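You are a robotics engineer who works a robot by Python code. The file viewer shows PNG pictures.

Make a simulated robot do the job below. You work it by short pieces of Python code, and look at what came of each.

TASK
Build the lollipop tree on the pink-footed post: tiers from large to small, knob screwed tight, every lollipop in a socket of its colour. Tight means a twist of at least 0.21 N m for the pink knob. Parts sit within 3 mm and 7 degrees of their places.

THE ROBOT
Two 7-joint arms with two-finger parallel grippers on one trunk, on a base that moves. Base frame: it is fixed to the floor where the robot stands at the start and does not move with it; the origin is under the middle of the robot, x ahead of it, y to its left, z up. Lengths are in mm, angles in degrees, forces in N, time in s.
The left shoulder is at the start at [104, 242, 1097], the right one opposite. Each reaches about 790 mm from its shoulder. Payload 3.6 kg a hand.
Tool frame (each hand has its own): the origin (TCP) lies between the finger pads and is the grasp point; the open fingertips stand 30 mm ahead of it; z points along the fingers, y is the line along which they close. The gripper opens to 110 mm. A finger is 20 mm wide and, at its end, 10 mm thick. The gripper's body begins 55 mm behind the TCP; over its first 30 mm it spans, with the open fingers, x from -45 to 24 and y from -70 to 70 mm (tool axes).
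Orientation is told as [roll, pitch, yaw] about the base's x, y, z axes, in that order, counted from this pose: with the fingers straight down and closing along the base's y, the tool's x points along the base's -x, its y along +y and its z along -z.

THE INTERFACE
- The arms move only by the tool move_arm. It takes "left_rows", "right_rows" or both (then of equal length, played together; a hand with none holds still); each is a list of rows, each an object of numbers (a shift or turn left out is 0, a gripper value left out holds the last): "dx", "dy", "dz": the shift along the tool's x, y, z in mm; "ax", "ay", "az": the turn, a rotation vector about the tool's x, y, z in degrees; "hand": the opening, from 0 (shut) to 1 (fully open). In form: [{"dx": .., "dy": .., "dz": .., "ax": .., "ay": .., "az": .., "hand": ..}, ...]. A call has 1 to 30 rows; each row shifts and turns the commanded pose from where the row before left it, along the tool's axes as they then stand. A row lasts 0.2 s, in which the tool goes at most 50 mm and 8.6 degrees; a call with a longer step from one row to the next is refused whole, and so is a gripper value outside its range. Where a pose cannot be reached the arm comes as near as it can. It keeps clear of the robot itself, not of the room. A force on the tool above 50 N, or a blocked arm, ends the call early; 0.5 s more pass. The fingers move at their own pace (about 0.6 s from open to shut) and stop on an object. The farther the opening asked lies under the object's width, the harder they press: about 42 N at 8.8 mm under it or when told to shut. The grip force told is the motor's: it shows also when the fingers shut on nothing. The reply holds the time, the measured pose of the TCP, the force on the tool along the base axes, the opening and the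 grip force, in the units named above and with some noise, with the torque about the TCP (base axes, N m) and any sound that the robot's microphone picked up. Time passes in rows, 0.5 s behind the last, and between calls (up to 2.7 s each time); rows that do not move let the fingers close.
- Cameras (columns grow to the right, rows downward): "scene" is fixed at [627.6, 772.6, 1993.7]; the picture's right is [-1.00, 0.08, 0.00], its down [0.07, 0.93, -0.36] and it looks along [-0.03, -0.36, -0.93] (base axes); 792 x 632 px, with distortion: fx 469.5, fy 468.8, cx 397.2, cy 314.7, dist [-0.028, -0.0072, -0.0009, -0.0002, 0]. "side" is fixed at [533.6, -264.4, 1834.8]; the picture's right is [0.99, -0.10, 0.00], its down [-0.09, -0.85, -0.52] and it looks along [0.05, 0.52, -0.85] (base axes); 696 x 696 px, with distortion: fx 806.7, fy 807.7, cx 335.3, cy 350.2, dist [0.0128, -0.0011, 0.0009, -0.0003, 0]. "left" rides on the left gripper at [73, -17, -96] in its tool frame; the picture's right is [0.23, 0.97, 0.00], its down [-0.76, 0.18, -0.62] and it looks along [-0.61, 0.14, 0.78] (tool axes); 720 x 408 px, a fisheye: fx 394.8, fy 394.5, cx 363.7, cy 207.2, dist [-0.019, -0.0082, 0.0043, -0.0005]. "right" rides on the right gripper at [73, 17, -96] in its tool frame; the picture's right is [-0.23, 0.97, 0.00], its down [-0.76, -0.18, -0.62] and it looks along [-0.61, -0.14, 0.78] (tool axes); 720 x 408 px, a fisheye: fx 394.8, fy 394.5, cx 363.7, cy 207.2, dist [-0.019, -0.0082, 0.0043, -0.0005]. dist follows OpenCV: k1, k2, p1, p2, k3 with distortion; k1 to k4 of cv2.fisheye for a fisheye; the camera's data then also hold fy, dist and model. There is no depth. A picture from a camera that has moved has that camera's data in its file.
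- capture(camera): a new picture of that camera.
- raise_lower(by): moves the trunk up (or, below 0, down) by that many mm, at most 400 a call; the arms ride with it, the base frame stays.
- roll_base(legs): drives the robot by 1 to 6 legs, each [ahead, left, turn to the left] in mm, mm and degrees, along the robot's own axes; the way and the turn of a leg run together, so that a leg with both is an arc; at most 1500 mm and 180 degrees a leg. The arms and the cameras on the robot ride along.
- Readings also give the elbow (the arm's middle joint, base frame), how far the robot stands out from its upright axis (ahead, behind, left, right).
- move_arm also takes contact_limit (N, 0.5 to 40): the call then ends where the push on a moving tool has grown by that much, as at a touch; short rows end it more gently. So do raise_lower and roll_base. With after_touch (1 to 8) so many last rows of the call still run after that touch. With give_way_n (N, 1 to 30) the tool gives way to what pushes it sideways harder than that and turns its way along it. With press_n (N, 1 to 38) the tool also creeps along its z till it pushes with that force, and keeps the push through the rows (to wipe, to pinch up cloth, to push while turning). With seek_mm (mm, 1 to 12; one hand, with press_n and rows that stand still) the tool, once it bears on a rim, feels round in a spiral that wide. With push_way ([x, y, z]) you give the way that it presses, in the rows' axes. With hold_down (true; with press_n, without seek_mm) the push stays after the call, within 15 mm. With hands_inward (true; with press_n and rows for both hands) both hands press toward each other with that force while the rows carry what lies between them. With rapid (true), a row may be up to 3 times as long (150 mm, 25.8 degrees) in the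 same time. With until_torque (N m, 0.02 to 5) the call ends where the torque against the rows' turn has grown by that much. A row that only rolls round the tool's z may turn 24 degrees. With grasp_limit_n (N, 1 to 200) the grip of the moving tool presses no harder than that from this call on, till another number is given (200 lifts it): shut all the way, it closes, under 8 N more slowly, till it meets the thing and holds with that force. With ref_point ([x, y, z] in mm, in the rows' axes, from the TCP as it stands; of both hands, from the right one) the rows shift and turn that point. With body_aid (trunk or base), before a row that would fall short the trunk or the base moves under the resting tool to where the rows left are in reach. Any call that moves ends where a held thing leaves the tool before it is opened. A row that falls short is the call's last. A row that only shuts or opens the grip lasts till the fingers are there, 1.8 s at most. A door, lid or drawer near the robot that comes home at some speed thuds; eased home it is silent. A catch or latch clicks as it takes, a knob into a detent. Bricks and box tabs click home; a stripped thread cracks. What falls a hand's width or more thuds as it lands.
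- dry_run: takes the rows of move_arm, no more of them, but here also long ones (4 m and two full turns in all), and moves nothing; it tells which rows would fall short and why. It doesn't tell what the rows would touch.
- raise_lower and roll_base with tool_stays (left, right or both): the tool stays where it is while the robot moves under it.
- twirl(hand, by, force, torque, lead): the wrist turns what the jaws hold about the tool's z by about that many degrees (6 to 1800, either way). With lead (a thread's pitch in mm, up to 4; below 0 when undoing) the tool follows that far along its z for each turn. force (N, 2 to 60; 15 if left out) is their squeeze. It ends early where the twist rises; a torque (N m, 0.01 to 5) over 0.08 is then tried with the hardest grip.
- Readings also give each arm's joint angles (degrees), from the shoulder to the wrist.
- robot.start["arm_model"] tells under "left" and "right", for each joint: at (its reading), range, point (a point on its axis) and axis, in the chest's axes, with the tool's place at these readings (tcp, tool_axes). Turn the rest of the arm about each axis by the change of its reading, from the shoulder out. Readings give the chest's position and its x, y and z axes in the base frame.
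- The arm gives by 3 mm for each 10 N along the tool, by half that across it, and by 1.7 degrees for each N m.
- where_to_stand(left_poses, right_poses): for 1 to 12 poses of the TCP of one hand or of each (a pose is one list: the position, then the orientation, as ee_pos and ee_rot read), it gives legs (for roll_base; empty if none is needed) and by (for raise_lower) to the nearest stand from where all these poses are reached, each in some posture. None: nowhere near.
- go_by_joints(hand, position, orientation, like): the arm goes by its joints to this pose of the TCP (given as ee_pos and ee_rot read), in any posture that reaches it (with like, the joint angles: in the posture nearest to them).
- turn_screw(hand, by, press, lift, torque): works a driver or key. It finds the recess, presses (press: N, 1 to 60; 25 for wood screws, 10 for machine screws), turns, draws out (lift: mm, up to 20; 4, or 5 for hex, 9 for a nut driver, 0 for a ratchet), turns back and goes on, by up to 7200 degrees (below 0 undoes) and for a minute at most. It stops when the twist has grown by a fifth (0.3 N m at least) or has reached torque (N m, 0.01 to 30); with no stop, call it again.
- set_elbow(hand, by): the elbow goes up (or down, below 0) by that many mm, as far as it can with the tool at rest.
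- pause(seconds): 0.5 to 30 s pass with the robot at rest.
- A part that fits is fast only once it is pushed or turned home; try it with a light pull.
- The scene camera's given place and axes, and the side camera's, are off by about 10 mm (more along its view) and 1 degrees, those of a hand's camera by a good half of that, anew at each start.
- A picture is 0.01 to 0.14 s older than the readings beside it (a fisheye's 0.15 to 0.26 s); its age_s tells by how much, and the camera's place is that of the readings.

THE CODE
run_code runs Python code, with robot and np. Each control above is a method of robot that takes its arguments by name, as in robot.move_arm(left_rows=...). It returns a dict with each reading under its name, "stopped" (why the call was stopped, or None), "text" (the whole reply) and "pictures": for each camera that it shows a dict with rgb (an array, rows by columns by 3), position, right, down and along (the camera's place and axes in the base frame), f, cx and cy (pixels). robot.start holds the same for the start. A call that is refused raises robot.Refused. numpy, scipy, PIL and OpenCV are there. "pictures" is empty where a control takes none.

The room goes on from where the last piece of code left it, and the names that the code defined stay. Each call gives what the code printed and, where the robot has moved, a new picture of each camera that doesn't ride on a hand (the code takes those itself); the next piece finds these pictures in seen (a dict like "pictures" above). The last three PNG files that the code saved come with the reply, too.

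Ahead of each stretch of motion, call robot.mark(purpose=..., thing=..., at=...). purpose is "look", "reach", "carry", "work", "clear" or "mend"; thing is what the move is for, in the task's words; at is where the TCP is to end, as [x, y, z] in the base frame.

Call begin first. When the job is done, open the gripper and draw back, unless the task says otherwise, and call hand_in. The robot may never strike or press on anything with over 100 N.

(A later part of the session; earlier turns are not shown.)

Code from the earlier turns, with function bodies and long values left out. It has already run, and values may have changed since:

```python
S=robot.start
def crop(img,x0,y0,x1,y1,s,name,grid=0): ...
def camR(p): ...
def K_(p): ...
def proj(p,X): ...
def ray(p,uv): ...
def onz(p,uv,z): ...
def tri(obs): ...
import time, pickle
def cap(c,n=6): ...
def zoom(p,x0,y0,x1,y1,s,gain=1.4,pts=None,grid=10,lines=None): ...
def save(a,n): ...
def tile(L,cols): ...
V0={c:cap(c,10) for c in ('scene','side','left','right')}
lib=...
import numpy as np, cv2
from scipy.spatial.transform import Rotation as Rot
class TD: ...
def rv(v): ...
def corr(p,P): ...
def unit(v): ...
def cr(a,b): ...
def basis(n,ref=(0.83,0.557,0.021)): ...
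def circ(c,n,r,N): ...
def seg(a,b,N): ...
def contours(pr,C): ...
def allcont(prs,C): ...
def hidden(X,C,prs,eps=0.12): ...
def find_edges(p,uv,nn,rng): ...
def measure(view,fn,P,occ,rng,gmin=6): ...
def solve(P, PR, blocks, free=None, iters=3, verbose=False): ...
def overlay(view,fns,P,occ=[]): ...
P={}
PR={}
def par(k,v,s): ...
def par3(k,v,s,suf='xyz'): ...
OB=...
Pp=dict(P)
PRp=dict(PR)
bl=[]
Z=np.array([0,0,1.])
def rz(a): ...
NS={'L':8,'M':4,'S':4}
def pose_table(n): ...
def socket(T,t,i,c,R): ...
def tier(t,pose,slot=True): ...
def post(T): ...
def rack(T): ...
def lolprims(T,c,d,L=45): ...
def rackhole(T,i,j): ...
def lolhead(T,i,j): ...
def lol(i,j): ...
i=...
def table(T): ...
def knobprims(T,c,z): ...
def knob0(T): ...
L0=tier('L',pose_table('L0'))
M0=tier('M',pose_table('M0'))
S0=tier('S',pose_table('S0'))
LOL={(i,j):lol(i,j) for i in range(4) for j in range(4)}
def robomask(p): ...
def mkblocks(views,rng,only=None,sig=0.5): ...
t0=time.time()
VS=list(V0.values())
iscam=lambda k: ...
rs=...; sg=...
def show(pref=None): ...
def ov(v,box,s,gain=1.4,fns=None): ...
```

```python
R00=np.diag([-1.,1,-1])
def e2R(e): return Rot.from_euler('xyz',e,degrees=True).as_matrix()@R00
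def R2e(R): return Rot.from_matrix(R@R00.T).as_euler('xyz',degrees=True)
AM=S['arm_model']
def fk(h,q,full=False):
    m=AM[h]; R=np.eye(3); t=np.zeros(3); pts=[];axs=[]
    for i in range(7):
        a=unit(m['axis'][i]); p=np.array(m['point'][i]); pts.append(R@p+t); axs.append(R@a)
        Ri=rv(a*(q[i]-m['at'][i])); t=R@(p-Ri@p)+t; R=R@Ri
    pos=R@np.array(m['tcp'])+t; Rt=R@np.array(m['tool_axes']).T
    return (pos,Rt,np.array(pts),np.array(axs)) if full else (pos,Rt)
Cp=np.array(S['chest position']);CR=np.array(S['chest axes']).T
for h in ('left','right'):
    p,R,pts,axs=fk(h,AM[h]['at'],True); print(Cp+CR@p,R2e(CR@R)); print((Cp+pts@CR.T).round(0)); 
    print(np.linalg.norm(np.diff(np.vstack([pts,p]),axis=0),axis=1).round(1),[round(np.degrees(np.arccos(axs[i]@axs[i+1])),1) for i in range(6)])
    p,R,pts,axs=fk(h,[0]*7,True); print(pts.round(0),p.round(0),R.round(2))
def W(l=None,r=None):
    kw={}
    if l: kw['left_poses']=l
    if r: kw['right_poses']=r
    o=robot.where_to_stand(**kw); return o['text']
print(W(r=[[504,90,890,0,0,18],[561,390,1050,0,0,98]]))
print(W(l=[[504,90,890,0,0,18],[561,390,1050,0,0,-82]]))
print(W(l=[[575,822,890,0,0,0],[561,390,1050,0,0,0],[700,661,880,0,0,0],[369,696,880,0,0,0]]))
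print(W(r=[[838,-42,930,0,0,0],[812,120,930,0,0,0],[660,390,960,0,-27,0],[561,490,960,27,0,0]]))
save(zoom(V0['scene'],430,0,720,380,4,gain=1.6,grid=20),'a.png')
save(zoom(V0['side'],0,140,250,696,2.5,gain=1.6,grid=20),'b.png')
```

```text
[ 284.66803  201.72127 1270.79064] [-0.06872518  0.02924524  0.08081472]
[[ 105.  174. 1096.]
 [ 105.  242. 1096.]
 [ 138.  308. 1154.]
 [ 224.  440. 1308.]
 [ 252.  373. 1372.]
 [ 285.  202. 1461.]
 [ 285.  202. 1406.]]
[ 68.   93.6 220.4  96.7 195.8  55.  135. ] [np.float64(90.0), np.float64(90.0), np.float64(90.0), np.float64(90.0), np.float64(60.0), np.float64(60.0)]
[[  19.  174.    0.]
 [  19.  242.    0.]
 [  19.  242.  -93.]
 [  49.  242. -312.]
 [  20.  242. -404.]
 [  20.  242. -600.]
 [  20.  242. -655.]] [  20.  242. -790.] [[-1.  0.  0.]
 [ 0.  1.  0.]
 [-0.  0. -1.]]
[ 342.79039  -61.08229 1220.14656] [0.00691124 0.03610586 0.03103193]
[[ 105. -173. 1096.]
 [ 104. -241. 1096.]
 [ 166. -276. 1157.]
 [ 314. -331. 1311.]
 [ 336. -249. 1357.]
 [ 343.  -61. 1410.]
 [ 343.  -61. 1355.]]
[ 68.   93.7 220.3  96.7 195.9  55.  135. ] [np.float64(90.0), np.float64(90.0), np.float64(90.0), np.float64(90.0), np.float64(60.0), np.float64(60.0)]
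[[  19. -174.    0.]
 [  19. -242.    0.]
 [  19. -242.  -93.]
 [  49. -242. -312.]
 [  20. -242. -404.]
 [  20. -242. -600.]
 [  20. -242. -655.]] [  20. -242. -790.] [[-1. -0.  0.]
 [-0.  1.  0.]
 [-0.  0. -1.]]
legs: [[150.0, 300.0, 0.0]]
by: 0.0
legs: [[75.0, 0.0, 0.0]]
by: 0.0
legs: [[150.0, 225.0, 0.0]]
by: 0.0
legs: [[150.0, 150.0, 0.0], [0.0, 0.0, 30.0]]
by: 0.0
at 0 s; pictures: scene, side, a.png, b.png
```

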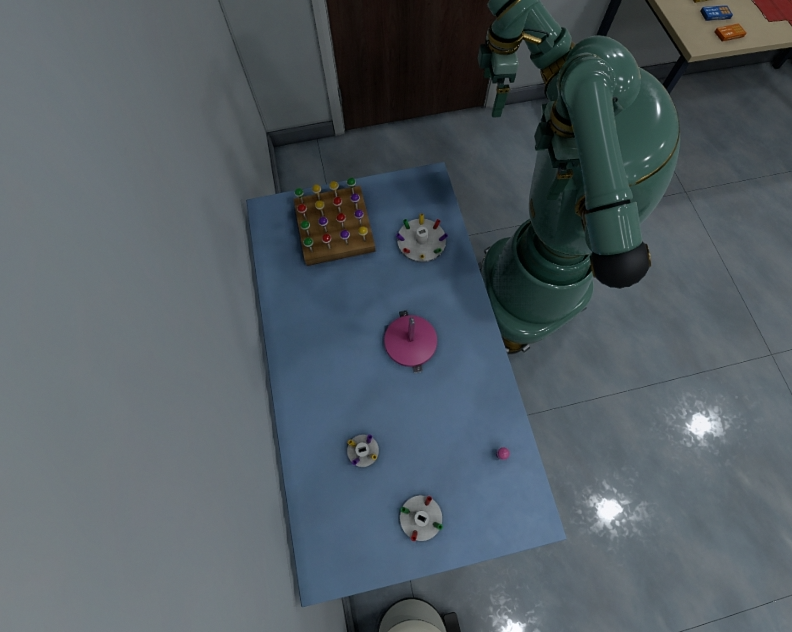

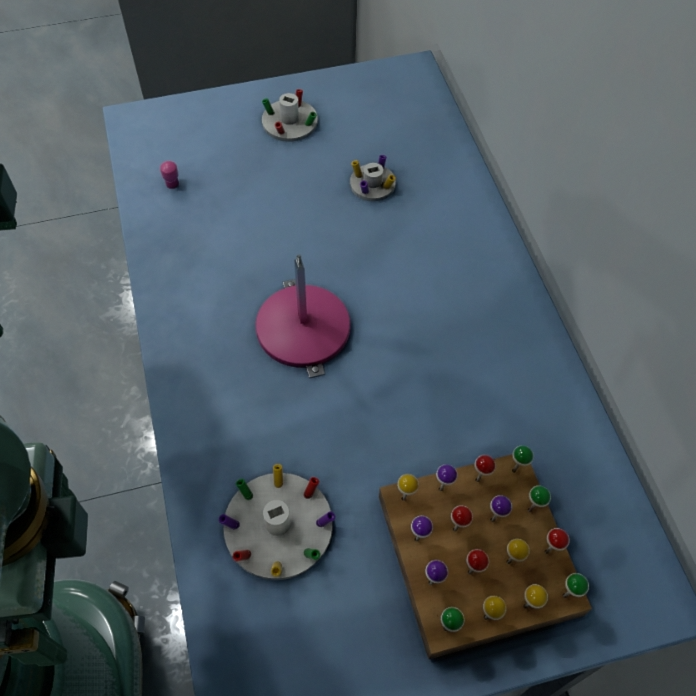

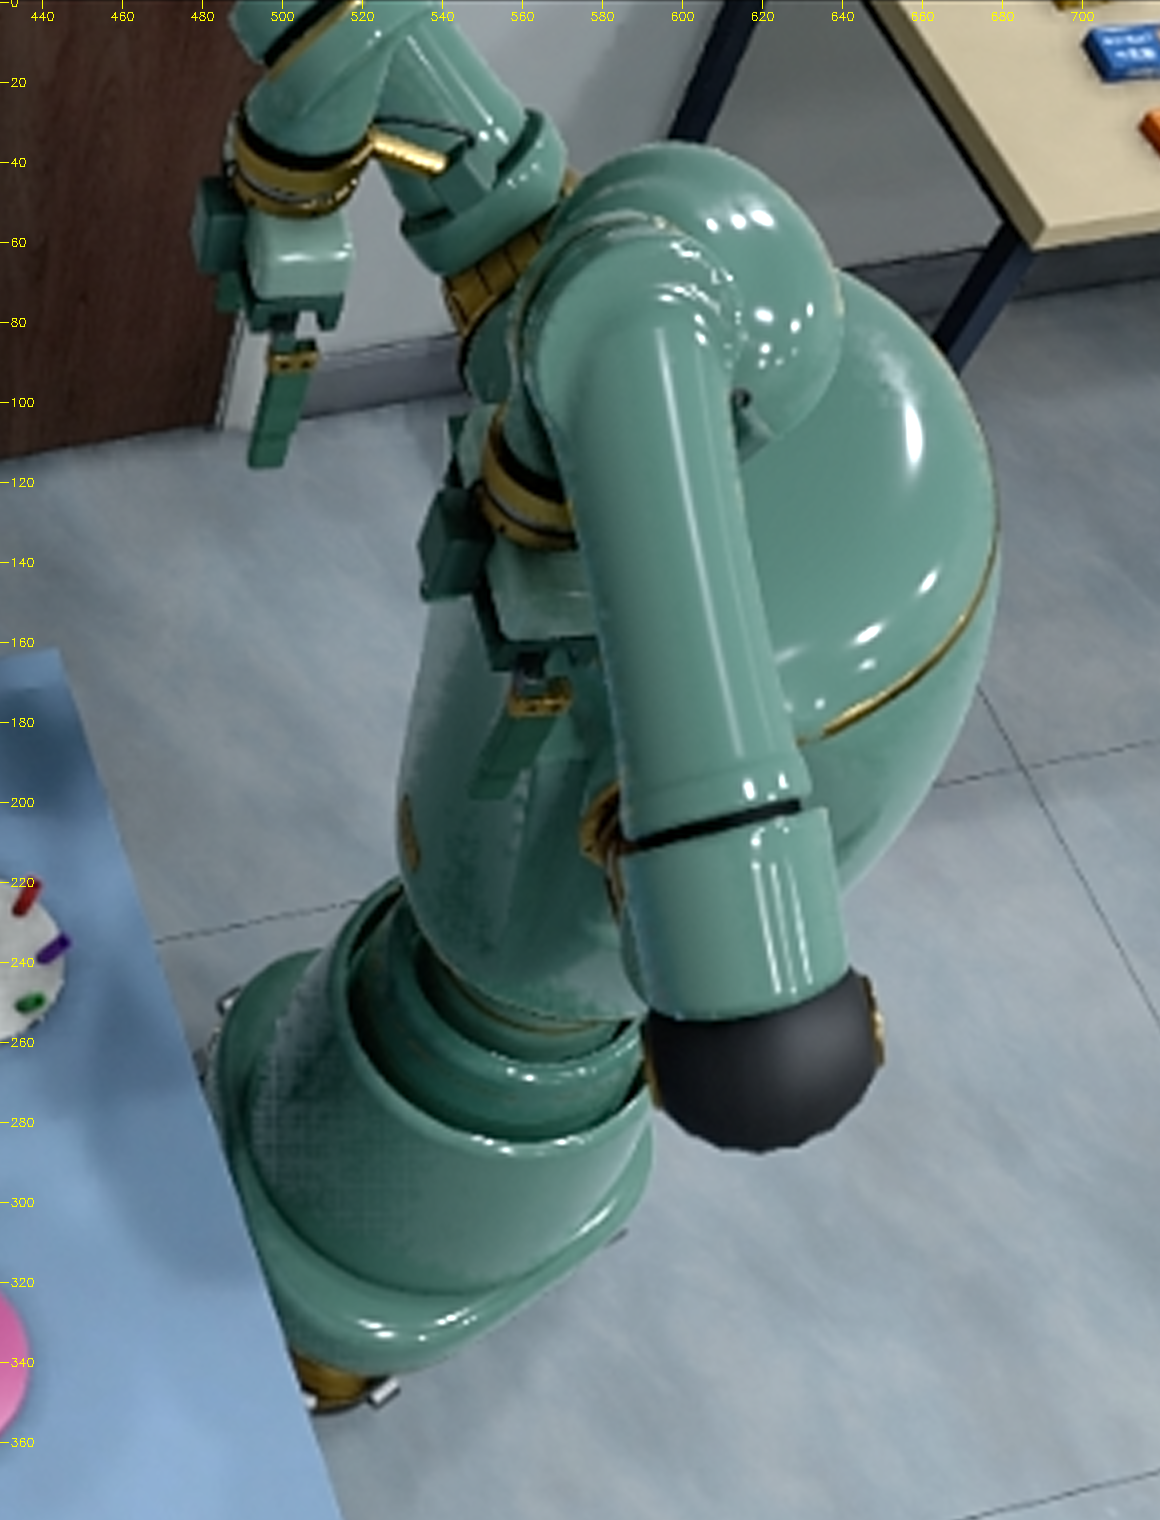

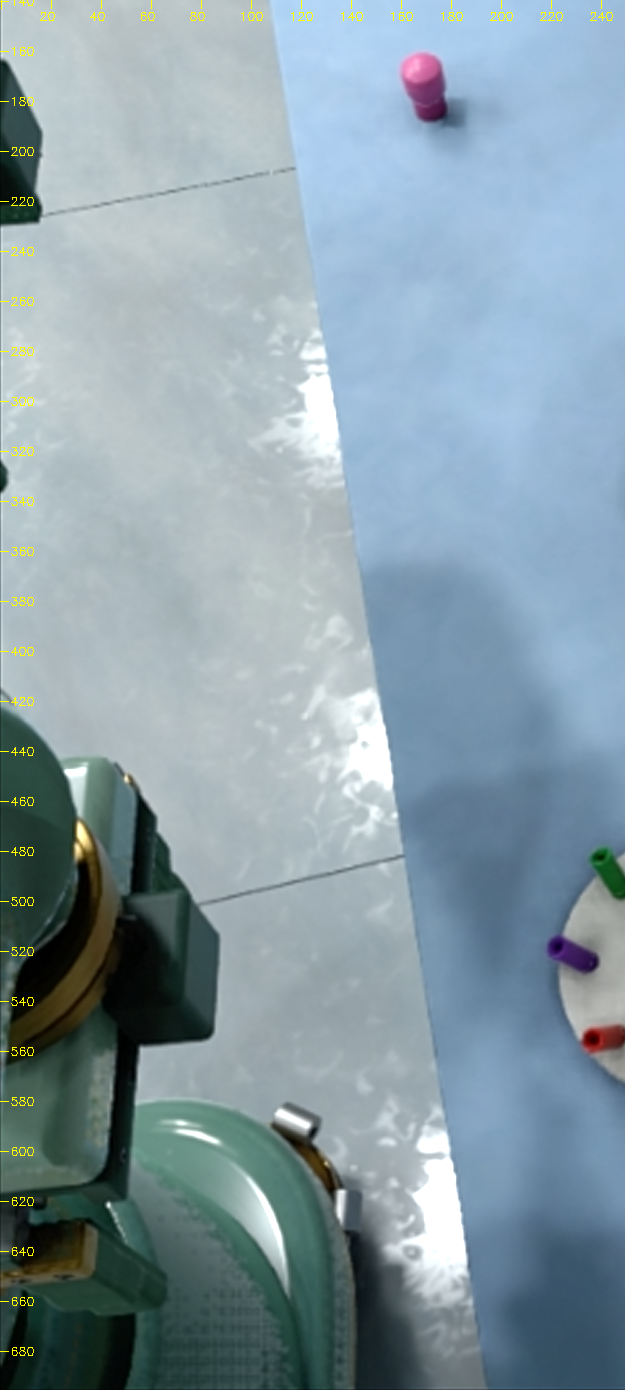

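```python
qs=corr(V0['scene'],P)
for uv in [(531,207),(528.5,205),(531,170),(535,140),(531,228),(540,242),(517,250),(492,280),(483,268)]:
    v=ray(qs,uv)[0]; print(uv,[(qs['position']+v*(y-qs['position'][1])/v[1]).round(0).tolist() for y in (0,50,100)])
HS={'left':0,'right':1}
cur={}
def upd(r):
    for k,v in r.items():
        if k not in('pictures','text'): cur[k]=v
upd(S)
def pose(h): return np.array(cur[h+'_ee_pos'],float),e2R(cur[h+'_ee_rot'])
def rowsto(p,R,poses):
    rows=[]
    for ps in poses:
        p2,R2=ps[0],ps[1]; d=R.T@(np.array(p2)-p); a=np.degrees(Rot.from_matrix(R.T@R2).as_rotvec())
        row=dict(dx=d[0],dy=d[1],dz=d[2],ax=a[0],ay=a[1],az=a[2])
        if len(ps)>2 and ps[2] is not None: row['hand']=ps[2]
        rows.append({k:round(float(v),4) for k,v in row.items()}); p,R=np.array(p2,float),R2
    return rows
def tool(yaw,lean=0):  # yaw about vertical; lean>0: fingers point toward -tool x (camera side goes under)
    return rz(yaw)@R00@rv([0,-lean,0])
print(tool(0,45).round(2))
def asif(stand,poses):
    bx,by,th=stand; Rb=rz(th)
    return [(Rb.T@(np.array(p,float)-[bx,by,0]),Rb.T@R) for p,R in poses]
def dry(h,poses,stand=None):
    if stand is not None: poses=asif(stand,poses)
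    p,R=pose(h); o=robot.dry_run(**{h+'_rows':rowsto(p,R,poses)}); return o
o=dry('right',[((504,90,950),tool(0,45)),((504,90,868),tool(0,45)),((504,90,1050),tool(0,45)),((561,390,1050),tool(0,45))],(80,330,8.5)); print(o)
```

```text
(531, 207) [[166.0, 0.0, 823.0], [195.0, 50.0, 900.0], [224.0, 100.0, 976.0]]
(528.5, 205) [[177.0, 0.0, 835.0], [205.0, 50.0, 911.0], [234.0, 100.0, 986.0]]
(531, 170) [[211.0, 0.0, 998.0], [238.0, 50.0, 1063.0], [264.0, 100.0, 1128.0]]
(535, 140) [[231.0, 0.0, 1111.0], [256.0, 50.0, 1169.0], [281.0, 100.0, 1227.0]]
(531, 228) [[135.0, 0.0, 702.0], [166.0, 50.0, 787.0], [197.0, 100.0, 871.0]]
(540, 242) [[79.0, 0.0, 606.0], [113.0, 50.0, 696.0], [148.0, 100.0, 787.0]]
(517, 250) [[148.0, 0.0, 560.0], [178.0, 50.0, 653.0], [208.0, 100.0, 747.0]]
(492, 280) [[193.0, -0.0, 324.0], [220.0, 50.0, 433.0], [248.0, 100.0, 542.0]]
(483, 268) [[248.0, 0.0, 437.0], [271.0, 50.0, 538.0], [295.0, 100.0, 640.0]]
[[-0.71  0.    0.71]
 [ 0.    1.    0.  ]
 [-0.71  0.   -0.71]]
{'stopped': None, 'text': 'right hand would fall short: row 1, 2, 3, 4 (row 1: joint 4 at its end (1 is at the shoulder); short by 164.0 mm and 21.0 degrees; another posture of the arm reaches the last pose; with body_aid the robot looks for a place from which the rows are in reach)', 'right hand would fall short': 'row 1, 2, 3, 4 (row 1: joint 4 at its end (1 is at the shoulder); short by 164.0 mm and 21.0 degrees; another posture of the arm reaches the last pose; with body_aid the robot looks for a place from which the rows are in reach)', 'pictures': {}}
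at 0 s; pictures: scene, side
```

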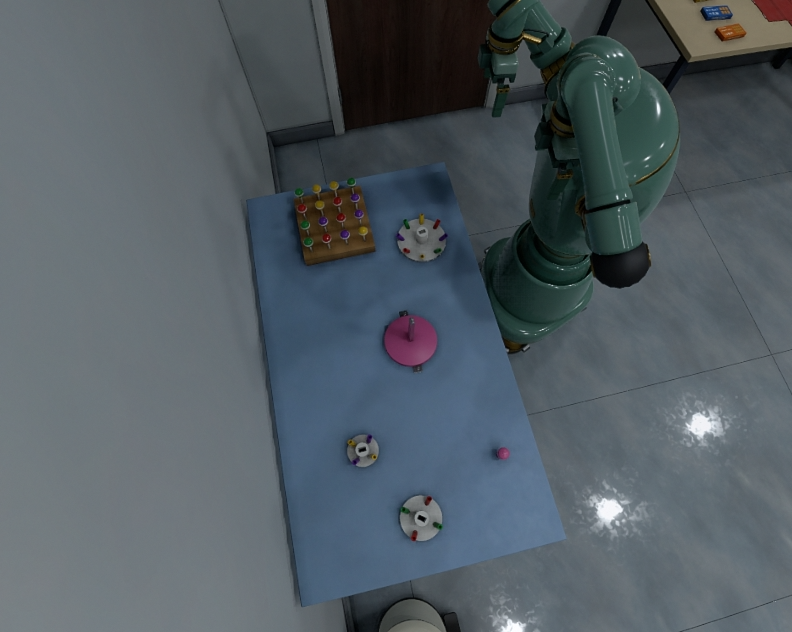

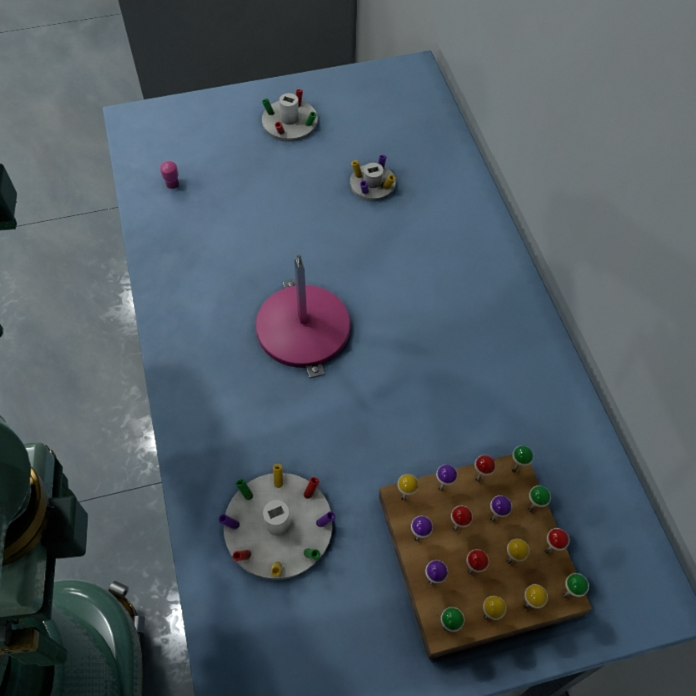

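```python
ZC={}
for h in HS:
    p,R,pts,axs=fk(h,[0]*7,True); ZC[h]=dict(R=R,S=pts[1],E=pts[3],W=pts[5],ax=np.round(axs,3),p=p)
    print(h,ZC[h]['ax'].tolist())
def ang(a,u,v):
    u=u-a*(a@u); v=v-a*(a@v); return np.degrees(np.arctan2(a@cr(u,v),u@v))
def dec3(a1,a2,a3,R):
    q=R@a3; c=a1@a2; al=(c*(a2@a3)-a1@q)/(c*c-1); be=(c*(a1@q)-a2@a3)/(c*c-1); n=cr(a1,a2)
    g2=(1-al*al-be*be-2*al*be*c)/(n@n)
    if g2<0: return []
    out=[]
    for s in (1,-1):
        z=al*a1+be*a2+s*np.sqrt(g2)*n; t2=ang(a2,a3,z); t1=ang(a1,z,q)
        R3=(rv(a1*t1)@rv(a2*t2)).T@R; x=unit(cr(a3,a2)); out.append([t1,t2,ang(a3,x,R3@x)])
    return out
def chest_of(stand,dz=0):
    bx,by,th=stand; return np.array([bx,by,dz])+rz(th)@(Cp-[-0,0,0]),rz(th)@CR
q4g=np.linspace(12,150,277)
for h in HS:
    z=ZC[h]; z['ax']=np.array([unit(a) for a in z['ax']])
    z['d']=np.array([np.linalg.norm(z['E']+rv(z['ax'][3]*q)@(z['W']-z['E'])-z['S']) for q in q4g])
def iks(h,p,R,chest,sw=np.arange(-30,181,10)):
    """swivel 0: elbow down, 90: out, 180: up"""
    z=ZC[h]; cp,cR=chest; p=cR.T@(np.array(p)-cp); R=cR.T@R; ax=z['ax']; rg=np.array(AM[h]['range'])
    Wc=p-R[:,2]*190-z['S']; d=np.linalg.norm(Wc)
    if d>z['d'].max() or d<z['d'].min(): return []
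    q4=np.interp(-d,-z['d'],q4g); R4=rv(ax[3]*q4); w0=z['E']+R4@(z['W']-z['E'])-z['S']
    e0=unit(w0); f0=unit((z['E']-z['S'])-e0*((z['E']-z['S'])@e0)); F0=np.c_[e0,f0,cr(e0,f0)]
    e=Wc/d; dn=cR.T@-Z; dn=unit(dn-e*(dn@e)); out=[]; sgn=1 if h=='left' else -1
    for s in sw:
        f=rv(e*s*sgn)@dn; R3=np.c_[e,f,cr(e,f)]@F0.T
        for a in dec3(ax[0],ax[1],ax[2],R3):
            if not(-23<a[1]<90): continue
            for b in dec3(ax[4],ax[5],ax[6],(R3@R4).T@R@z['R'].T):
                q=np.array(a+[q4]+b); m=np.minimum(q-rg[:,0],rg[:,1]-q)
                out.append((s,q,m.min(),cp+cR@(z['S']+R3@(z['E']-z['S']))))
    return out
ch0=chest_of((0,0,0))
for h in HS:
    for s,q,m,e in iks(h,*pose(h),ch0,np.arange(90,150,10)):
        if q[5]>0: print(h,s,q.round(0),round(m),e.round(0))
TO=np.array([P['tb.x'],P['tb.y']]);TA=rz(P['tb.yaw'])[:2,:2]
def stand_uv(u,v,dth=0): xy=TO+TA@[u,v]; return (xy[0],xy[1],P['tb.yaw']+dth)
st=stand_uv(-225,-530); print(st); ch=chest_of(st)
def rep(h,p,R,ch,sw=(30,60,90,120)):
    print('  ',np.round(p),' | '.join(f"{s}:{q.round(0).astype(int).tolist()}" for s,q,m,e in iks(h,p,R,ch,sw) if q[5]>0))
for yaw in (-90,-45,0,45,90,180):
    print(yaw)
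    for p in [(504,90,880),(561,390,1050),(690,-64,930),(812,120,930)]: rep('right',p,tool(yaw),ch,(60,90,120))
```

```text
left [[0.0, -1.0, -0.0], [1.0, 0.0, 0.0], [-0.001, -0.0, 1.0], [-0.0, -1.0, -0.0], [-0.0, -0.0, 1.0], [-0.0, -0.866, 0.5], [-0.0, -0.0, 1.0]]
right [[0.0, -1.0, -0.0], [-1.0, 0.0, -0.0], [0.001, 0.0, -1.0], [0.0, -1.0, -0.0], [0.001, 0.0, -1.0], [0.0, -0.866, -0.5], [0.001, 0.0, -1.0]]
left 100 [ 166.   44.  -88.  106.  -97.  157. -170.] 2 [ 216.  440. 1311.]
left 110 [ 176.   44. -102.  106.  -86.  147. -170.] -6 [ 182.  438. 1328.]
left 120 [-174.   41. -115.  106.  -78.  139. -172.] -108 [ 148.  428. 1344.]
left 130 [-165.   37. -127.  106.  -70.  134. -176.] -99 [ 116.  413. 1358.]
left 140 [-158.   32. -137.  106.  -63.  129.  179.] -92 [  86.  392. 1371.]
right 90 [ 135.   18.  -63.   99. -119.  158. -150.] 6 [ 359. -311. 1265.]
right 100 [ 142.   20.  -72.   99. -103.  143. -143.] 21 [ 336. -324. 1290.]
right 110 [ 149.   22.  -81.   99.  -91.  133. -142.] 21 [ 310. -332. 1314.]
right 120 [ 157.   23.  -91.   99.  -81.  125. -143.] 13 [ 282. -334. 1337.]
right 130 [ 165.   22. -101.   99.  -72.  118. -145.] 5 [ 252. -330. 1358.]
right 140 [ 173.   20. -111.   99.  -63.  112. -149.] -3 [ 221. -321. 1375.]
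(np.float64(101.11064672494277), np.float64(337.0168869110207), np.float64(8.538839504459938))
-90
   [504  90 880] 60:[34, 58, -16, 139, -175, 160, -96] | 90:[92, 78, -83, 139, -130, 107, -55] | 120:[160, 61, -162, 139, -107, 70, -39]
   [ 561  390 1050] 90:[117, 14, -80, 96, -121, 128, -43] | 120:[139, 13, -106, 96, -86, 97, -37]
   [690 -64 930] 60:[68, 61, -32, 84, -171, 148, -131] | 90:[110, 70, -94, 84, -125, 112, -104] | 120:[148, 59, -152, 84, -90, 85, -97]
   [812 120 930] 60:[93, 28, -56, 48, -165, 132, -115] | 90:[106, 31, -90, 48, -126, 113, -101] | 120:[119, 27, -124, 48, -91, 96, -97]
-45
   [504  90 880] 60:[34, 58, -16, 139, -175, 160, -141] | 90:[92, 78, -83, 139, -130, 107, -100] | 120:[160, 61, -162, 139, -107, 70, -84]
   [ 561  390 1050] 90:[117, 14, -80, 96, -121, 128, -88] | 120:[139, 13, -106, 96, -86, 97, -82]
   [690 -64 930] 60:[68, 61, -32, 84, -170, 148, -176] | 90:[110, 70, -94, 84, -125, 112, -149] | 120:[148, 59, -152, 84, -90, 85, -142]
   [812 120 930] 60:[93, 28, -56, 48, -165, 132, -160] | 90:[106, 31, -90, 48, -126, 113, -146] | 120:[119, 27, -124, 48, -91, 96, -142]
0
   [504  90 880] 60:[34, 58, -16, 139, -175, 160, 174] | 90:[92, 78, -83, 139, -130, 107, -145] | 120:[160, 61, -162, 139, -107, 70, -129]
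   [ 561  390 1050] 90:[117, 14, -80, 96, -121, 128, -133] | 120:[139, 13, -106, 96, -86, 97, -127]
   [690 -64 930] 60:[68, 61, -32, 84, -170, 148, 139] | 90:[110, 70, -94, 84, -125, 112, 166] | 120:[148, 59, -152, 84, -90, 85, 173]
   [812 120 930] 60:[93, 28, -56, 48, -165, 132, 155] | 90:[106, 31, -90, 48, -126, 113, 169] | 120:[119, 27, -124, 48, -91, 96, 173]
45
   [504  90 880] 60:[34, 58, -16, 139, -175, 160, 129] | 90:[92, 78, -83, 139, -130, 107, 170] | 120:[160, 61, -162, 139, -107, 70, -174]
   [ 561  390 1050] 90:[117, 14, -80, 96, -121, 128, -178] | 120:[139, 13, -106, 96, -86, 97, -172]
   [690 -64 930] 60:[68, 61, -32, 84, -170, 148, 94] | 90:[110, 70, -94, 84, -125, 112, 121] | 120:[148, 59, -152, 84, -90, 85, 128]
   [812 120 930] 60:[93, 28, -56, 48, -165, 132, 110] | 90:[106, 31, -90, 48, -126, 113, 124] | 120:[119, 27, -124, 48, -91, 96, 128]
90
   [504  90 880] 60:[34, 58, -16, 139, -175, 160, 84] | 90:[92, 78, -83, 139, -130, 107, 125] | 120:[160, 61, -162, 139, -107, 70, 141]
   [ 561  390 1050] 90:[117, 14, -80, 96, -121, 128, 137] | 120:[139, 13, -106, 96, -86, 97, 143]
   [690 -64 930] 60:[68, 61, -32, 84, -170, 148, 49] | 90:[110, 70, -94, 84, -125, 112, 76] | 120:[148, 59, -152, 84, -90, 85, 83]
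   [812 120 930] 60:[93, 28, -56, 48, -165, 132, 65] | 90:[106, 31, -90, 48, -126, 113, 79] | 120:[119, 27, -124, 48, -90, 96, 83]
180
   [504  90 880] 60:[34, 58, -16, 139, -175, 160, -6] | 90:[92, 78, -83, 139, -130, 107, 35] | 120:[160, 61, -162, 139, -107, 70, 51]
   [ 561  390 1050] 90:[117, 14, -80, 96, -121, 128, 47] | 120:[139, 13, -106, 96, -86, 97, 53]
   [690 -64 930] 60:[68, 61, -32, 84, -170, 148, -41] | 90:[110, 70, -94, 84, -125, 112, -14] | 120:[148, 59, -152, 84, -90, 85, -7]
   [812 120 930] 60:[93, 28, -56, 48, -165, 132, -25] | 90:[106, 31, -90, 48, -126, 113, -11] | 120:[119, 27, -124, 48, -90, 96, -7]
at 0 s; pictures: none, as the robot has not moved
```

```python
print(ZC['right']['d'].max(),np.interp([144,135,125,40,30],q4g,ZC['right']['d']))
T=TD(P); pc=np.array([P['post.x'],P['post.y'],P['tz']]); Rp=rz(P['post.yaw'])
zb={'L':22,'M':72,'S':122}
def socks():
    return {(t,i):socket(TD(P),t,i,pc+Z*zb[t],Rp) for t in 'LMS' for i in range(NS[t])}
for uvb in [(-225,-530,0),(-225,-500,0),(-225,-560,10),(-225,-530,10),(-225,-560,20),(-225,-600,20)]:
    st=stand_uv(*uvb); cp,cR=chest_of(st); Sr=cp+cR@ZC['right']['S']; Sl=cp+cR@ZC['left']['S']
    print(uvb,np.round(st),'left:',[int(np.linalg.norm(np.array(w)-Sl)) for w in [(575,822,1075),(700,661,1058),(700,661,1230),(369,696,1065),(561,390,1240)]],
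      'rack',[int(np.linalg.norm(lolhead(T,i,j)+Z*205-Sr)) for i,j in [(0,3),(2,0),(2,3),(3,0),(3,3)]])
    o=[]
    for k,(m,d) in socks().items():
        hd=m+d*53; w0=hd+d*205; w1=hd+d*35+d*205; w2=hd+Z*205
        o.append(f"{k[0]}{k[1]}@{np.degrees(np.arctan2(d[1],d[0])):.0f}:{np.linalg.norm(w0-Sr):.0f}/{np.linalg.norm(w1-Sr):.0f}/{np.linalg.norm(w2-Sr):.0f}")
    print('   ',' '.join(o))
print('left L')
for a1 in (-75,-60,-45,-30):
    for a,p in [(a1,(504,90,868)),(a1+80.5,(561,390,1050)),(a1+80.5,(561,390,890))]:
        print(a,end=''); R=tool(a-180,-50); rep('left',np.array(p)-R[:,2]*12,R,ch0,(30,60,90))
```

```text
602.8747952022145 [242.08627924 284.48888284 329.60026164 583.90768828 594.76079656]
(-225, -530, 0) [101. 337.   9.] left: [467, 537, 552, 227, 464] rack [426, 574, 524, 619, 573]
    L0@121:491/501/450 L1@166:352/353/380 L2@-149:244/233/336 L3@-104:292/287/354 L4@-59:432/438/419 L5@-14:551/565/483 L6@31:606/624/515 L7@76:585/601/503 M0@99:531/547/472 M1@-171:304/302/376 M2@-81:372/377/401 M3@9:573/592/493 S0@144:432/443/436 S1@-126:300/300/391 S2@-36:495/511/462 S3@54:584/607/501
(-225, -500, 0) [ 97. 367.   9.] left: [457, 538, 553, 220, 481] rack [433, 587, 529, 631, 578]
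    L0@121:467/477/430 L1@166:327/327/360 L2@-149:226/215/320 L3@-104:288/285/343 L4@-59:429/437/410 L5@-14:543/558/472 L6@31:592/610/501 L7@76:565/581/485 M0@99:509/525/454 M1@-171:282/280/359 M2@-81:368/374/391 M3@9:562/581/480 S0@144:409/421/419 S1@-126:290/291/378 S2@-36:489/506/451 S3@54:568/590/485
(-225, -560, 10) [106. 307.  19.] left: [513, 580, 594, 273, 491] rack [385, 534, 483, 579, 532]
    L0@121:475/487/428 L1@166:340/342/359 L2@-149:221/211/309 L3@-104:255/250/322 L4@-59:393/399/385 L5@-14:515/529/450 L6@31:576/593/486 L7@76:562/578/477 M0@99:511/528/448 M1@-171:286/286/351 M2@-81:335/340/369 M3@9:540/559/462 S0@144:416/430/413 S1@-126:271/273/363 S2@-36:460/476/431 S3@54:558/580/474
(-225, -530, 10) [101. 337.  19.] left: [503, 581, 595, 265, 506] rack [392, 548, 488, 591, 537]
    L0@121:450/461/406 L1@166:313/315/337 L2@-149:200/190/291 L3@-104:249/245/309 L4@-59:389/397/374 L5@-14:506/520/438 L6@31:561/578/470 L7@76:540/557/458 M0@99:488/505/428 M1@-171:262/263/332 M2@-81:330/336/357 M3@9:528/547/448 S0@144:392/406/394 S1@-126:259/262/348 S2@-36:452/470/418 S3@54:540/563/457
(-225, -560, 20) [106. 307.  29.] left: [554, 626, 639, 315, 532] rack [357, 516, 453, 559, 502]
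    L0@121:432/445/383 L1@166:299/303/314 L2@-149:176/168/264 L3@-104:214/211/277 L4@-59:354/361/341 L5@-14:472/486/406 L6@31:530/548/440 L7@76:516/533/432 M0@99:467/485/403 M1@-171:244/247/307 M2@-81:295/302/326 M3@9:496/515/418 S0@144:376/391/371 S1@-126:231/236/321 S2@-36:419/437/389 S3@54:513/536/430
(-225, -600, 20) [112. 268.  29.] left: [568, 627, 640, 327, 514] rack [348, 497, 446, 541, 495]
    L0@121:468/480/414 L1@166:337/341/346 L2@-149:208/201/291 L3@-104:224/218/297 L4@-59:360/366/357 L5@-14:485/498/424 L6@31:552/569/463 L7@76:546/563/460 M0@99:499/517/431 M1@-171:278/281/335 M2@-81:304/308/344 M3@9:514/532/439 S0@144:409/424/399 S1@-126:250/253/343 S2@-36:430/446/407 S3@54:539/561/455
left L
-75   [502.  99. 876.] 30:[38, 24, -19, 115, -145, 104, -65] | 60:[54, 44, -46, 115, -119, 71, -45] | 90:[88, 54, -90, 115, -96, 40, -34]
5.5   [ 552.  389. 1058.] 30:[53, 42, 3, 122, 169, 136, -29] | 60:[58, 67, -18, 122, -158, 105, 8] | 90:[147, 79, -121, 122, -137, 75, 34]
5.5   [552. 389. 898.] 30:[24, 32, 9, 123, 175, 101, -17] | 60:[23, 57, -7, 123, -170, 83, 14] | 90:[62, 80, -60, 123, -163, 64, 46]
-60   [499.  98. 876.] 30:[34, 24, -20, 123, -156, 98, -46] | 60:[51, 45, -46, 123, -137, 68, -20] | 90:[88, 55, -92, 123, -128, 40, 7]
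20.5   [ 552.  387. 1058.] 30:[57, 37, -4, 123, 139, 154, -34] | 60:[67, 62, -28, 123, -180, 124, 12] | 90:[132, 74, -105, 123, -152, 94, 44]
20.5   [552. 387. 898.] 30:[27, 30, 1, 124, 155, 110, -6] | 60:[33, 56, -19, 124, 171, 100, 25] | 90:[77, 74, -76, 124, -176, 85, 57]
-45   [497.  97. 876.] 30:[32, 23, -25, 130, -172, 97, -28] | 60:[51, 44, -50, 130, -159, 74, 3] | 90:[89, 53, -94, 130, -158, 52, 37]
35.5   [ 554.  385. 1058.] 60:[74, 56, -36, 121, 154, 148, 5] | 90:[123, 67, -96, 121, -166, 115, 47]
35.5   [554. 385. 898.] 30:[33, 29, -7, 122, 134, 124, -1] | 60:[43, 52, -30, 122, 154, 119, 29] | 90:[86, 67, -84, 122, 175, 105, 61]
-30   [496.  95. 876.] 30:[32, 22, -32, 133, 168, 102, -13] | 60:[54, 41, -58, 133, 179, 87, 20] | 90:[90, 47, -98, 133, -176, 72, 53]
50.5   [ 555.  383. 1058.] 90:[118, 59, -92, 116, 180, 137, 44]
50.5   [555. 383. 898.] 30:[39, 26, -14, 116, 113, 140, -1] | 60:[53, 48, -40, 116, 136, 141, 26] | 90:[90, 59, -88, 116, 169, 124, 63]
at 0 s; pictures: none, as the robot has not moved
```

```python
def ltool(d,psi,lam):
    # lollipop axis d (tip->head); psi yaw as in tool(); minimal tilt from vertical
    ax_=cr(Z,d); s=np.linalg.norm(ax_); Rt=rv(ax_/s*np.degrees(np.arcsin(s))) if s>1e-9 else np.eye(3)
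    return Rt@tool(psi,lam)
def best(h,p,R,ch,sw=(70,85,100,115),sgn=1):
    b=(-99,None)
    for s,q,m,e in iks(h,p,R,ch,sw):
        if q[5]*sgn>0:
            m=min(m,q[3]-25)
            if m>b[0]: b=(m,q)
    return b
st=stand_uv(-225,-590,8); ch=chest_of(st); print(np.round(st,1))
psis=np.arange(-300,46,30)
print('      ',' '.join(f'{p:4d}' for p in psis))
for k,(m,d) in socks().items():
    for lam in (0,20):
        o=[]
        for psi in psis:
            R=ltool(d,psi,lam); mm=min(best('right',m+d*L_-R[:,2]*15,R,ch)[0] for L_ in (53,90)); o.append(mm)
        print(f'{k[0]}{k[1]}@{np.degrees(np.arctan2(d[1],d[0])):4.0f} {lam:2d}',' '.join(f'{x:4.0f}' if x>0 else '   .' for x in o))
for ij in [(0,0),(0,3),(2,0),(2,3),(3,0),(3,3)]:
    for lam in (0,20):
        o=[]
        for psi in psis:
            R=ltool(Z,psi,lam); o.append(min(best('right',lolhead(T,*ij)+Z*L_-R[:,2]*15,R,ch)[0] for L_ in (0,70)))
        print(ij,f'   {lam:2d}',' '.join(f'{x:4.0f}' if x>0 else '   .' for x in o))
for n,p in [('M',(575,822,885)),('S',(700,661,870)),('kn',(369,696,875)),('post hi',(561,390,1065)),('post lo',(561,390,955))]:
    print(n.ljust(12),' '.join(f'{x:4.0f}' if x>0 else '   .' for x in [best('left',p,tool(psi),ch)[0] for psi in psis]))
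    print('            ',' '.join(f'{x[6]:4.0f}' if x is not None else '   .' for x in [best('left',p,tool(psi),ch)[1] for psi in psis]))
```

```text
[110.  277.7  16.5]
       -300 -270 -240 -210 -180 -150 -120  -90  -60  -30    0   30
L0@ 121  0    3    4    4    4    4    4    4    4    4    4    4    4
L0@ 121 20   10   13   17   13    6    .    .    .    .    .    1    7
L1@ 166  0   17    .   17   18   18   18   18   18   18   18   18   18
L1@ 166 20   14   12   15   27   25   18   11    7    5    5    8   11
L2@-149  0    0    0    0    0    0    0    0    0    0    0    0    0
L2@-149 20    .    .    .    2    9   14   15   14   10    3    .    .
L3@-104  0    5    5    5    5    5    5    5    5    5    5    5    5
L3@-104 20    .    0    8   15   19   21   19   14    7    .    .    .
L4@ -59  0    6   36   38   38   38   38   38   38   38   38   38    9
L4@ -59 20    .   32   41   50   55   45   46   46   37   28   22   21
L5@ -14  0   28   36   36   36   36   36   36   36   36   36   13    2
L5@ -14 20    8   44   38   21    0    .    .   16   29   39   36   10
L6@  31  0    .    .    .    .    .    .    .    .    .    .    .    .
L6@  31 20   20   22    .    .    .    .    .    .    .    .   14    5
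L7@  76  0    .    .    .    .    .    .    .    .    .    .    .    .
L7@  76 20   10   14    9    .    .    .    .    .    .    .    0    5
M0@  99  0    3    3    3    3    3    3    3    3    3    3    3    .
M0@  99 20    1   18   17   10    .    .    .    .    .    .    4   11
M1@-171  0   17    .   17   17   17   17   17   17   17   17   17   17
M1@-171 20    1    3    9   17   24   30   27   22   20   15    9    5
M2@ -81  0    .   22   24   24   24   24   24   24   24   24   24   24
M2@ -81 20   11   17   26   34   39   41   39   33   25   17   11    8
M3@   9  0   16   16   16   16   16   16   16   16   16   16    .    9
M3@   9 20   11   39   26    1    .    .    .    .    .   21   26    3
S0@ 144  0    .   16   16   16   16   16   16   16   16   16   16   16
S0@ 144 20   10    9   29   25   19   12    .    .    .    .    6   19
S1@-126  0   11   11   11   11   11   11   11   11   11   11   11   11
S1@-126 20    .    1    9   17   23   27   27   23   17    9    2    .
S2@ -36  0   15   41   45   45   45   45   45   45   45   45   28    .
S2@ -36 20    0   35   55   47   36   29   27   35   36   42   42   20
S3@  54  0    .    .    .    .    .    .    .    .    .    .    .    .
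S3@  54 20   19   21   12    .    .    .    .    .    .    .    2    .
(0, 0)     0   33   33   33   33   33   33   33   33   33   10   10   29
(0, 0)    20   39   34   34   17   23   22   22   14    9   19    .   26
(0, 3)     0   30   33   33   33   33   33   33   33   33   33   16   12
(0, 3)    20   25   34   42   33   36   27   24   28   26   19   16    2
(2, 0)     0   31   31   31   31   31   31   31   31   29    7   12   31
(2, 0)    20   48   33   16    .    .   15   22   25   29   21    1   30
(2, 3)     0   37   38   38   38   38   38   38   38   38   31    4   13
(2, 3)    20   34   57   43   34   24   26   25   25   26   30   23    5
(3, 0)     0   18   18   18   18   18   18   18   18   18    2   18   18
(3, 0)    20   29    3    .    .    .    .    .   24   31   23    2   32
(3, 3)     0   37   37   37   37   37   37   37   37   37   23    1   22
(3, 3)    20   40   39   21    .    .    .   15   27   27   32   17   10
M              26   43   43   43   43   43   43   43   43   43   24    3
             -146 -116  -86  -56  -26    4   34   64   94  124  148  169
S              22   22   22   22   22   22   22   22   22   22   15    6
             -142 -112  -82  -52  -22    8   38   68   98  128  152 -166
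kn              8    8    8    8    8    8    8    8    8    8    8    8
             -136 -106  -76  -46  -16   14   44   74  104  134  164 -150
post hi        31   31   31   31   31   31   31   31   28    5   19   31
              -95  -66  -36   -6   24   54   84  114  144  167 -153 -126
post lo        32   32   32   32   32   32   32   32   24    7   30   32
              -84  -54  -24    6   36   66   96  126  148  165 -141 -114
at 0 s; pictures: none, as the robot has not moved
```

```python
t0=time.time()
SK=socks()
def sockbest(k,ch,lams=(0,15,25),sw=(75,90,105)):
    m,d=SK[k]; az=np.degrees(np.arctan2(d[1],d[0])); out={}
    for lam in lams:
        b=(-99,None)
        for psi in ([-180,-120] if lam==0 else [((az+o+300)%360)-300 for o in (-50,-25,0,25,50)]):
            R=ltool(d,psi,lam); mm=min(best('right',m+d*L_-R[:,2]*15,R,ch,sw)[0] for L_ in (53,85))
            if mm>b[0]: b=(mm,psi)
        out[lam]=b
    return out
for uvb in [(-225,-560,10),(-225,-560,18),(-225,-600,18),(-225,-520,10),(-225,-600,26)]:
    st=stand_uv(*uvb); ch=chest_of(st); o=[]
    for k in [('L',0),('L',1),('L',2),('L',3),('L',6),('L',7),('M',0),('M',1),('S',1),('S',3)]:
        b=sockbest(k,ch); o.append(f'{k[0]}{k[1]}:'+'/'.join(f'{max(v[0],-1):.0f}' for v in b.values()))
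    print(uvb,' '.join(o),'| rack',[round(min(best('right',lolhead(T,*ij)+Z*L_,tool(-150),ch)[0] for L_ in (15,70))) for ij in [(0,3),(2,0),(3,0),(3,3)]])
print(time.time()-t0)
```

```text
(-225, -560, 10) L0:13/22/29 L1:21/28/31 L2:-1/5/13 L3:2/13/21 L6:9/33/32 L7:8/21/28 M0:6/24/31 M1:9/21/28 S1:6/18/25 S3:-1/28/34 | rack [32, 31, 15, 39]
(-225, -560, 18) L0:23/33/37 L1:14/24/31 L2:-1/-1/5 L3:-1/6/14 L6:26/32/31 L7:17/34/38 M0:10/35/41 M1:2/14/21 S1:-1/10/18 S3:-1/32/41 | rack [18, 32, 26, 32]
(-225, -600, 18) L0:17/26/33 L1:22/28/33 L2:-1/4/12 L3:-1/8/16 L6:20/33/30 L7:12/26/34 M0:6/29/34 M1:9/21/28 S1:3/15/23 S3:-1/29/41 | rack [25, 33, 31, 32]
(-225, -520, 10) L0:21/30/36 L1:13/24/31 L2:-1/-1/6 L3:1/12/19 L6:20/39/33 L7:15/28/35 M0:10/32/36 M1:3/14/22 S1:3/14/22 S3:-1/32/41 | rack [34, 31, -4, 37]
(-225, -600, 26) L0:23/36/41 L1:15/24/30 L2:-1/-1/4 L3:-1/1/9 L6:31/31/37 L7:19/38/43 M0:11/38/44 M1:2/13/21 S1:-1/8/15 S3:3/35/39 | rack [14, 10, 29, 33]
2.278602123260498
at 0 s; pictures: none, as the robot has not moved
```

```python
def slerp(A,B,t): return A@rv(np.degrees(Rot.from_matrix(A.T@B).as_rotvec())*t)
def lerp(a,b,t): return (a[0]+(b[0]-a[0])*t,slerp(a[1],b[1],t))
def angle(A,B): return np.degrees(np.arccos(np.clip((np.trace(A.T@B)-1)/2,-1,1)))
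def dense(wps,blend):
    wps=[(np.array(w[0],float),w[1]) for w in wps]; out=[wps[0]]; last=wps[0]
    if np.isscalar(blend): blend=[blend]*(len(wps)-2)
    for i in range(1,len(wps)):
        if i<len(wps)-1:
            l0=np.linalg.norm(wps[i][0]-wps[i-1][0])+1e-6; l1=np.linalg.norm(wps[i+1][0]-wps[i][0])+1e-6
            b=blend[i-1]; b0,b1=(b,b) if np.isscalar(b) else b
            a=lerp(wps[i],wps[i-1],min(b0/l0,0.5 if i>1 else 0.95)); c=lerp(wps[i],wps[i+1],min(b1/l1,0.5 if i<len(wps)-2 else 0.95))
            out+=[lerp(last,a,t) for t in np.linspace(0,1,21)[1:]]
            out+=[lerp(lerp(a,wps[i],t),lerp(wps[i],c,t),t) for t in np.linspace(0,1,21)[1:]]; last=c
        else: out+=[lerp(last,wps[i],t) for t in np.linspace(0,1,21)[1:]]
    return out
def path(wps,blend=40,v=42,w=7.5,ramp=(2.5,3.5),n=None):
    D=dense(wps,blend)
    ds=[((np.linalg.norm(b[0]-a[0])/v)**3+(angle(a[1],b[1])/w)**3)**(1/3)+1e-9 for a,b in zip(D[:-1],D[1:])]
    s=np.r_[0,np.cumsum(ds)]; Lg=s[-1]; r0,r1=ramp
    if n is None: n=int(np.ceil(Lg+(r0+r1)/2)) if Lg>(r0+r1)/2 else max(1,int(np.ceil(2*np.sqrt(Lg*(r0+r1)/2))))
    k=min(1,n/(r0+r1+1e-9)); tt=np.linspace(0,n,50*n+1)
    vel=np.minimum(1,np.minimum(tt/(r0*k+1e-9),(n-tt)/(r1*k+1e-9))); pos=np.r_[0,np.cumsum((vel[1:]+vel[:-1])/2)]; pos*=Lg/pos[-1]
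    out=[]
    for x in pos[50::50]:
        i=min(np.searchsorted(s,x,side='right')-1,len(ds)-1); out.append(lerp(D[i],D[i+1],min(1,(x-s[i])/ds[i])))
    return out
def sdf(X,pr):
    k=pr[0]
    if k=='sph': return np.linalg.norm(X-pr[1],axis=1)-pr[2]
    if k=='cyl':
        a,b,r=pr[1:4]; h=np.linalg.norm(b-a); n=(b-a)/h; o=X-a; z=o@n; q=np.c_[np.linalg.norm(o-z[:,None]*n,axis=1)-r,np.abs(z-h/2)-h/2]
    elif k=='box': q=np.abs((X-pr[1])@pr[2])-pr[3]
    else: return np.full(len(X),1e9)
    return np.linalg.norm(np.maximum(q,0),axis=1)+np.minimum(q.max(1),0)
def boxpts(x,y,z,st=6):
    g=[np.linspace(a,b,max(2,int(np.ceil(abs(b-a)/st))+1)) for a,b in (x,y,z)]
    G=np.stack(np.meshgrid(*g,indexing='ij'),-1); m=np.ones(G.shape[:3],bool); m[1:-1,1:-1,1:-1]=False
    return G[m]
def handpts(h,w):
    cy=-17 if h=='left' else 17; o={}
    o['finger']=np.vstack([boxpts((-10,10),(s*w/2,s*(w/2+10)),(5,30),4) for s in (1,-1)]+[boxpts((-10,10),(s*w/2,s*(w/2+17)),(-42,5),5) for s in (1,-1)]+[boxpts((-14,14),(s*w/2,s*(w/2+20)),(-55,-42),7) for s in (1,-1)])
    o['body']=np.vstack([boxpts((-45,24),(-70,70),(-85,-55),10),boxpts((-50,42),(-62,62),(-135,-85),12),boxpts((-48,48),(-48,48),(-240,-135),16)])
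    o['cam']=boxpts((55,98),(cy-22,cy+22),(-125,-86),8)
    return o
def clearance(h,poses,w,fns,extra=[]):
    prs=[pr for f in fns for pr in f(TD(P))]+extra; res={}
    for n,X in handpts(h,w).items():
        b=(1e9,None)
        for i,ps in enumerate(poses):
            Y=ps[0]+X@ps[1].T; d=Y[:,2].min()-P['tz']
            for pr in prs:
                if pr[0] in('sph','cyl','box') and np.linalg.norm(pr[1]-ps[0])<380: d=min(d,sdf(Y,pr).min())
            if d<b[0]: b=(round(float(d),1),i)
        res[n]=b
    return res
def dryt(h,poses,stand=None): return dry(h,poses,stand)['text']
T=TD(P)
for a1 in (-100,-90,-80):
    G=np.array([P['L0.x'],P['L0.y'],P['tz']+37]); R1=tool(a1+180,-50); g=G-R1[:,2]*12
    dy=P['post.yaw']-P['L0.yaw']; R2=rz(dy)@R1; G2=np.array([P['post.x'],P['post.y'],P['tz']+37]); g2=G2-R2[:,2]*12
    seq=[(g+Z*150,R1),(g,R1),(g+Z*190,R1),(g2+Z*190,R2),(g2+Z*22,R2),(g2+Z*22-R2[:,2]*70,R2)]
    print(a1,dryt('left',seq))
    print(clearance('left',[(g,R1)],56,[L0,post,rack]),clearance('left',[(g2+Z*22,R2)],56,[post]))
```

```text
-100 every row is in reach
{'finger': (9.7, 0), 'body': (18.5, 0), 'cam': (95.2, 0)} {'finger': (18.0, 0), 'body': (27.9, 0), 'cam': (27.2, 0)}
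-90 every row is in reach
{'finger': (9.7, 0), 'body': (18.4, 0), 'cam': (95.2, 0)} {'finger': (18.2, 0), 'body': (28.8, 0), 'cam': (27.2, 0)}
-80 every row is in reach
{'finger': (9.7, 0), 'body': (19.3, 0), 'cam': (95.2, 0)} {'finger': (18.7, 0), 'body': (30.0, 0), 'cam': (27.2, 0)}
at 0 s; pictures: scene, side
```

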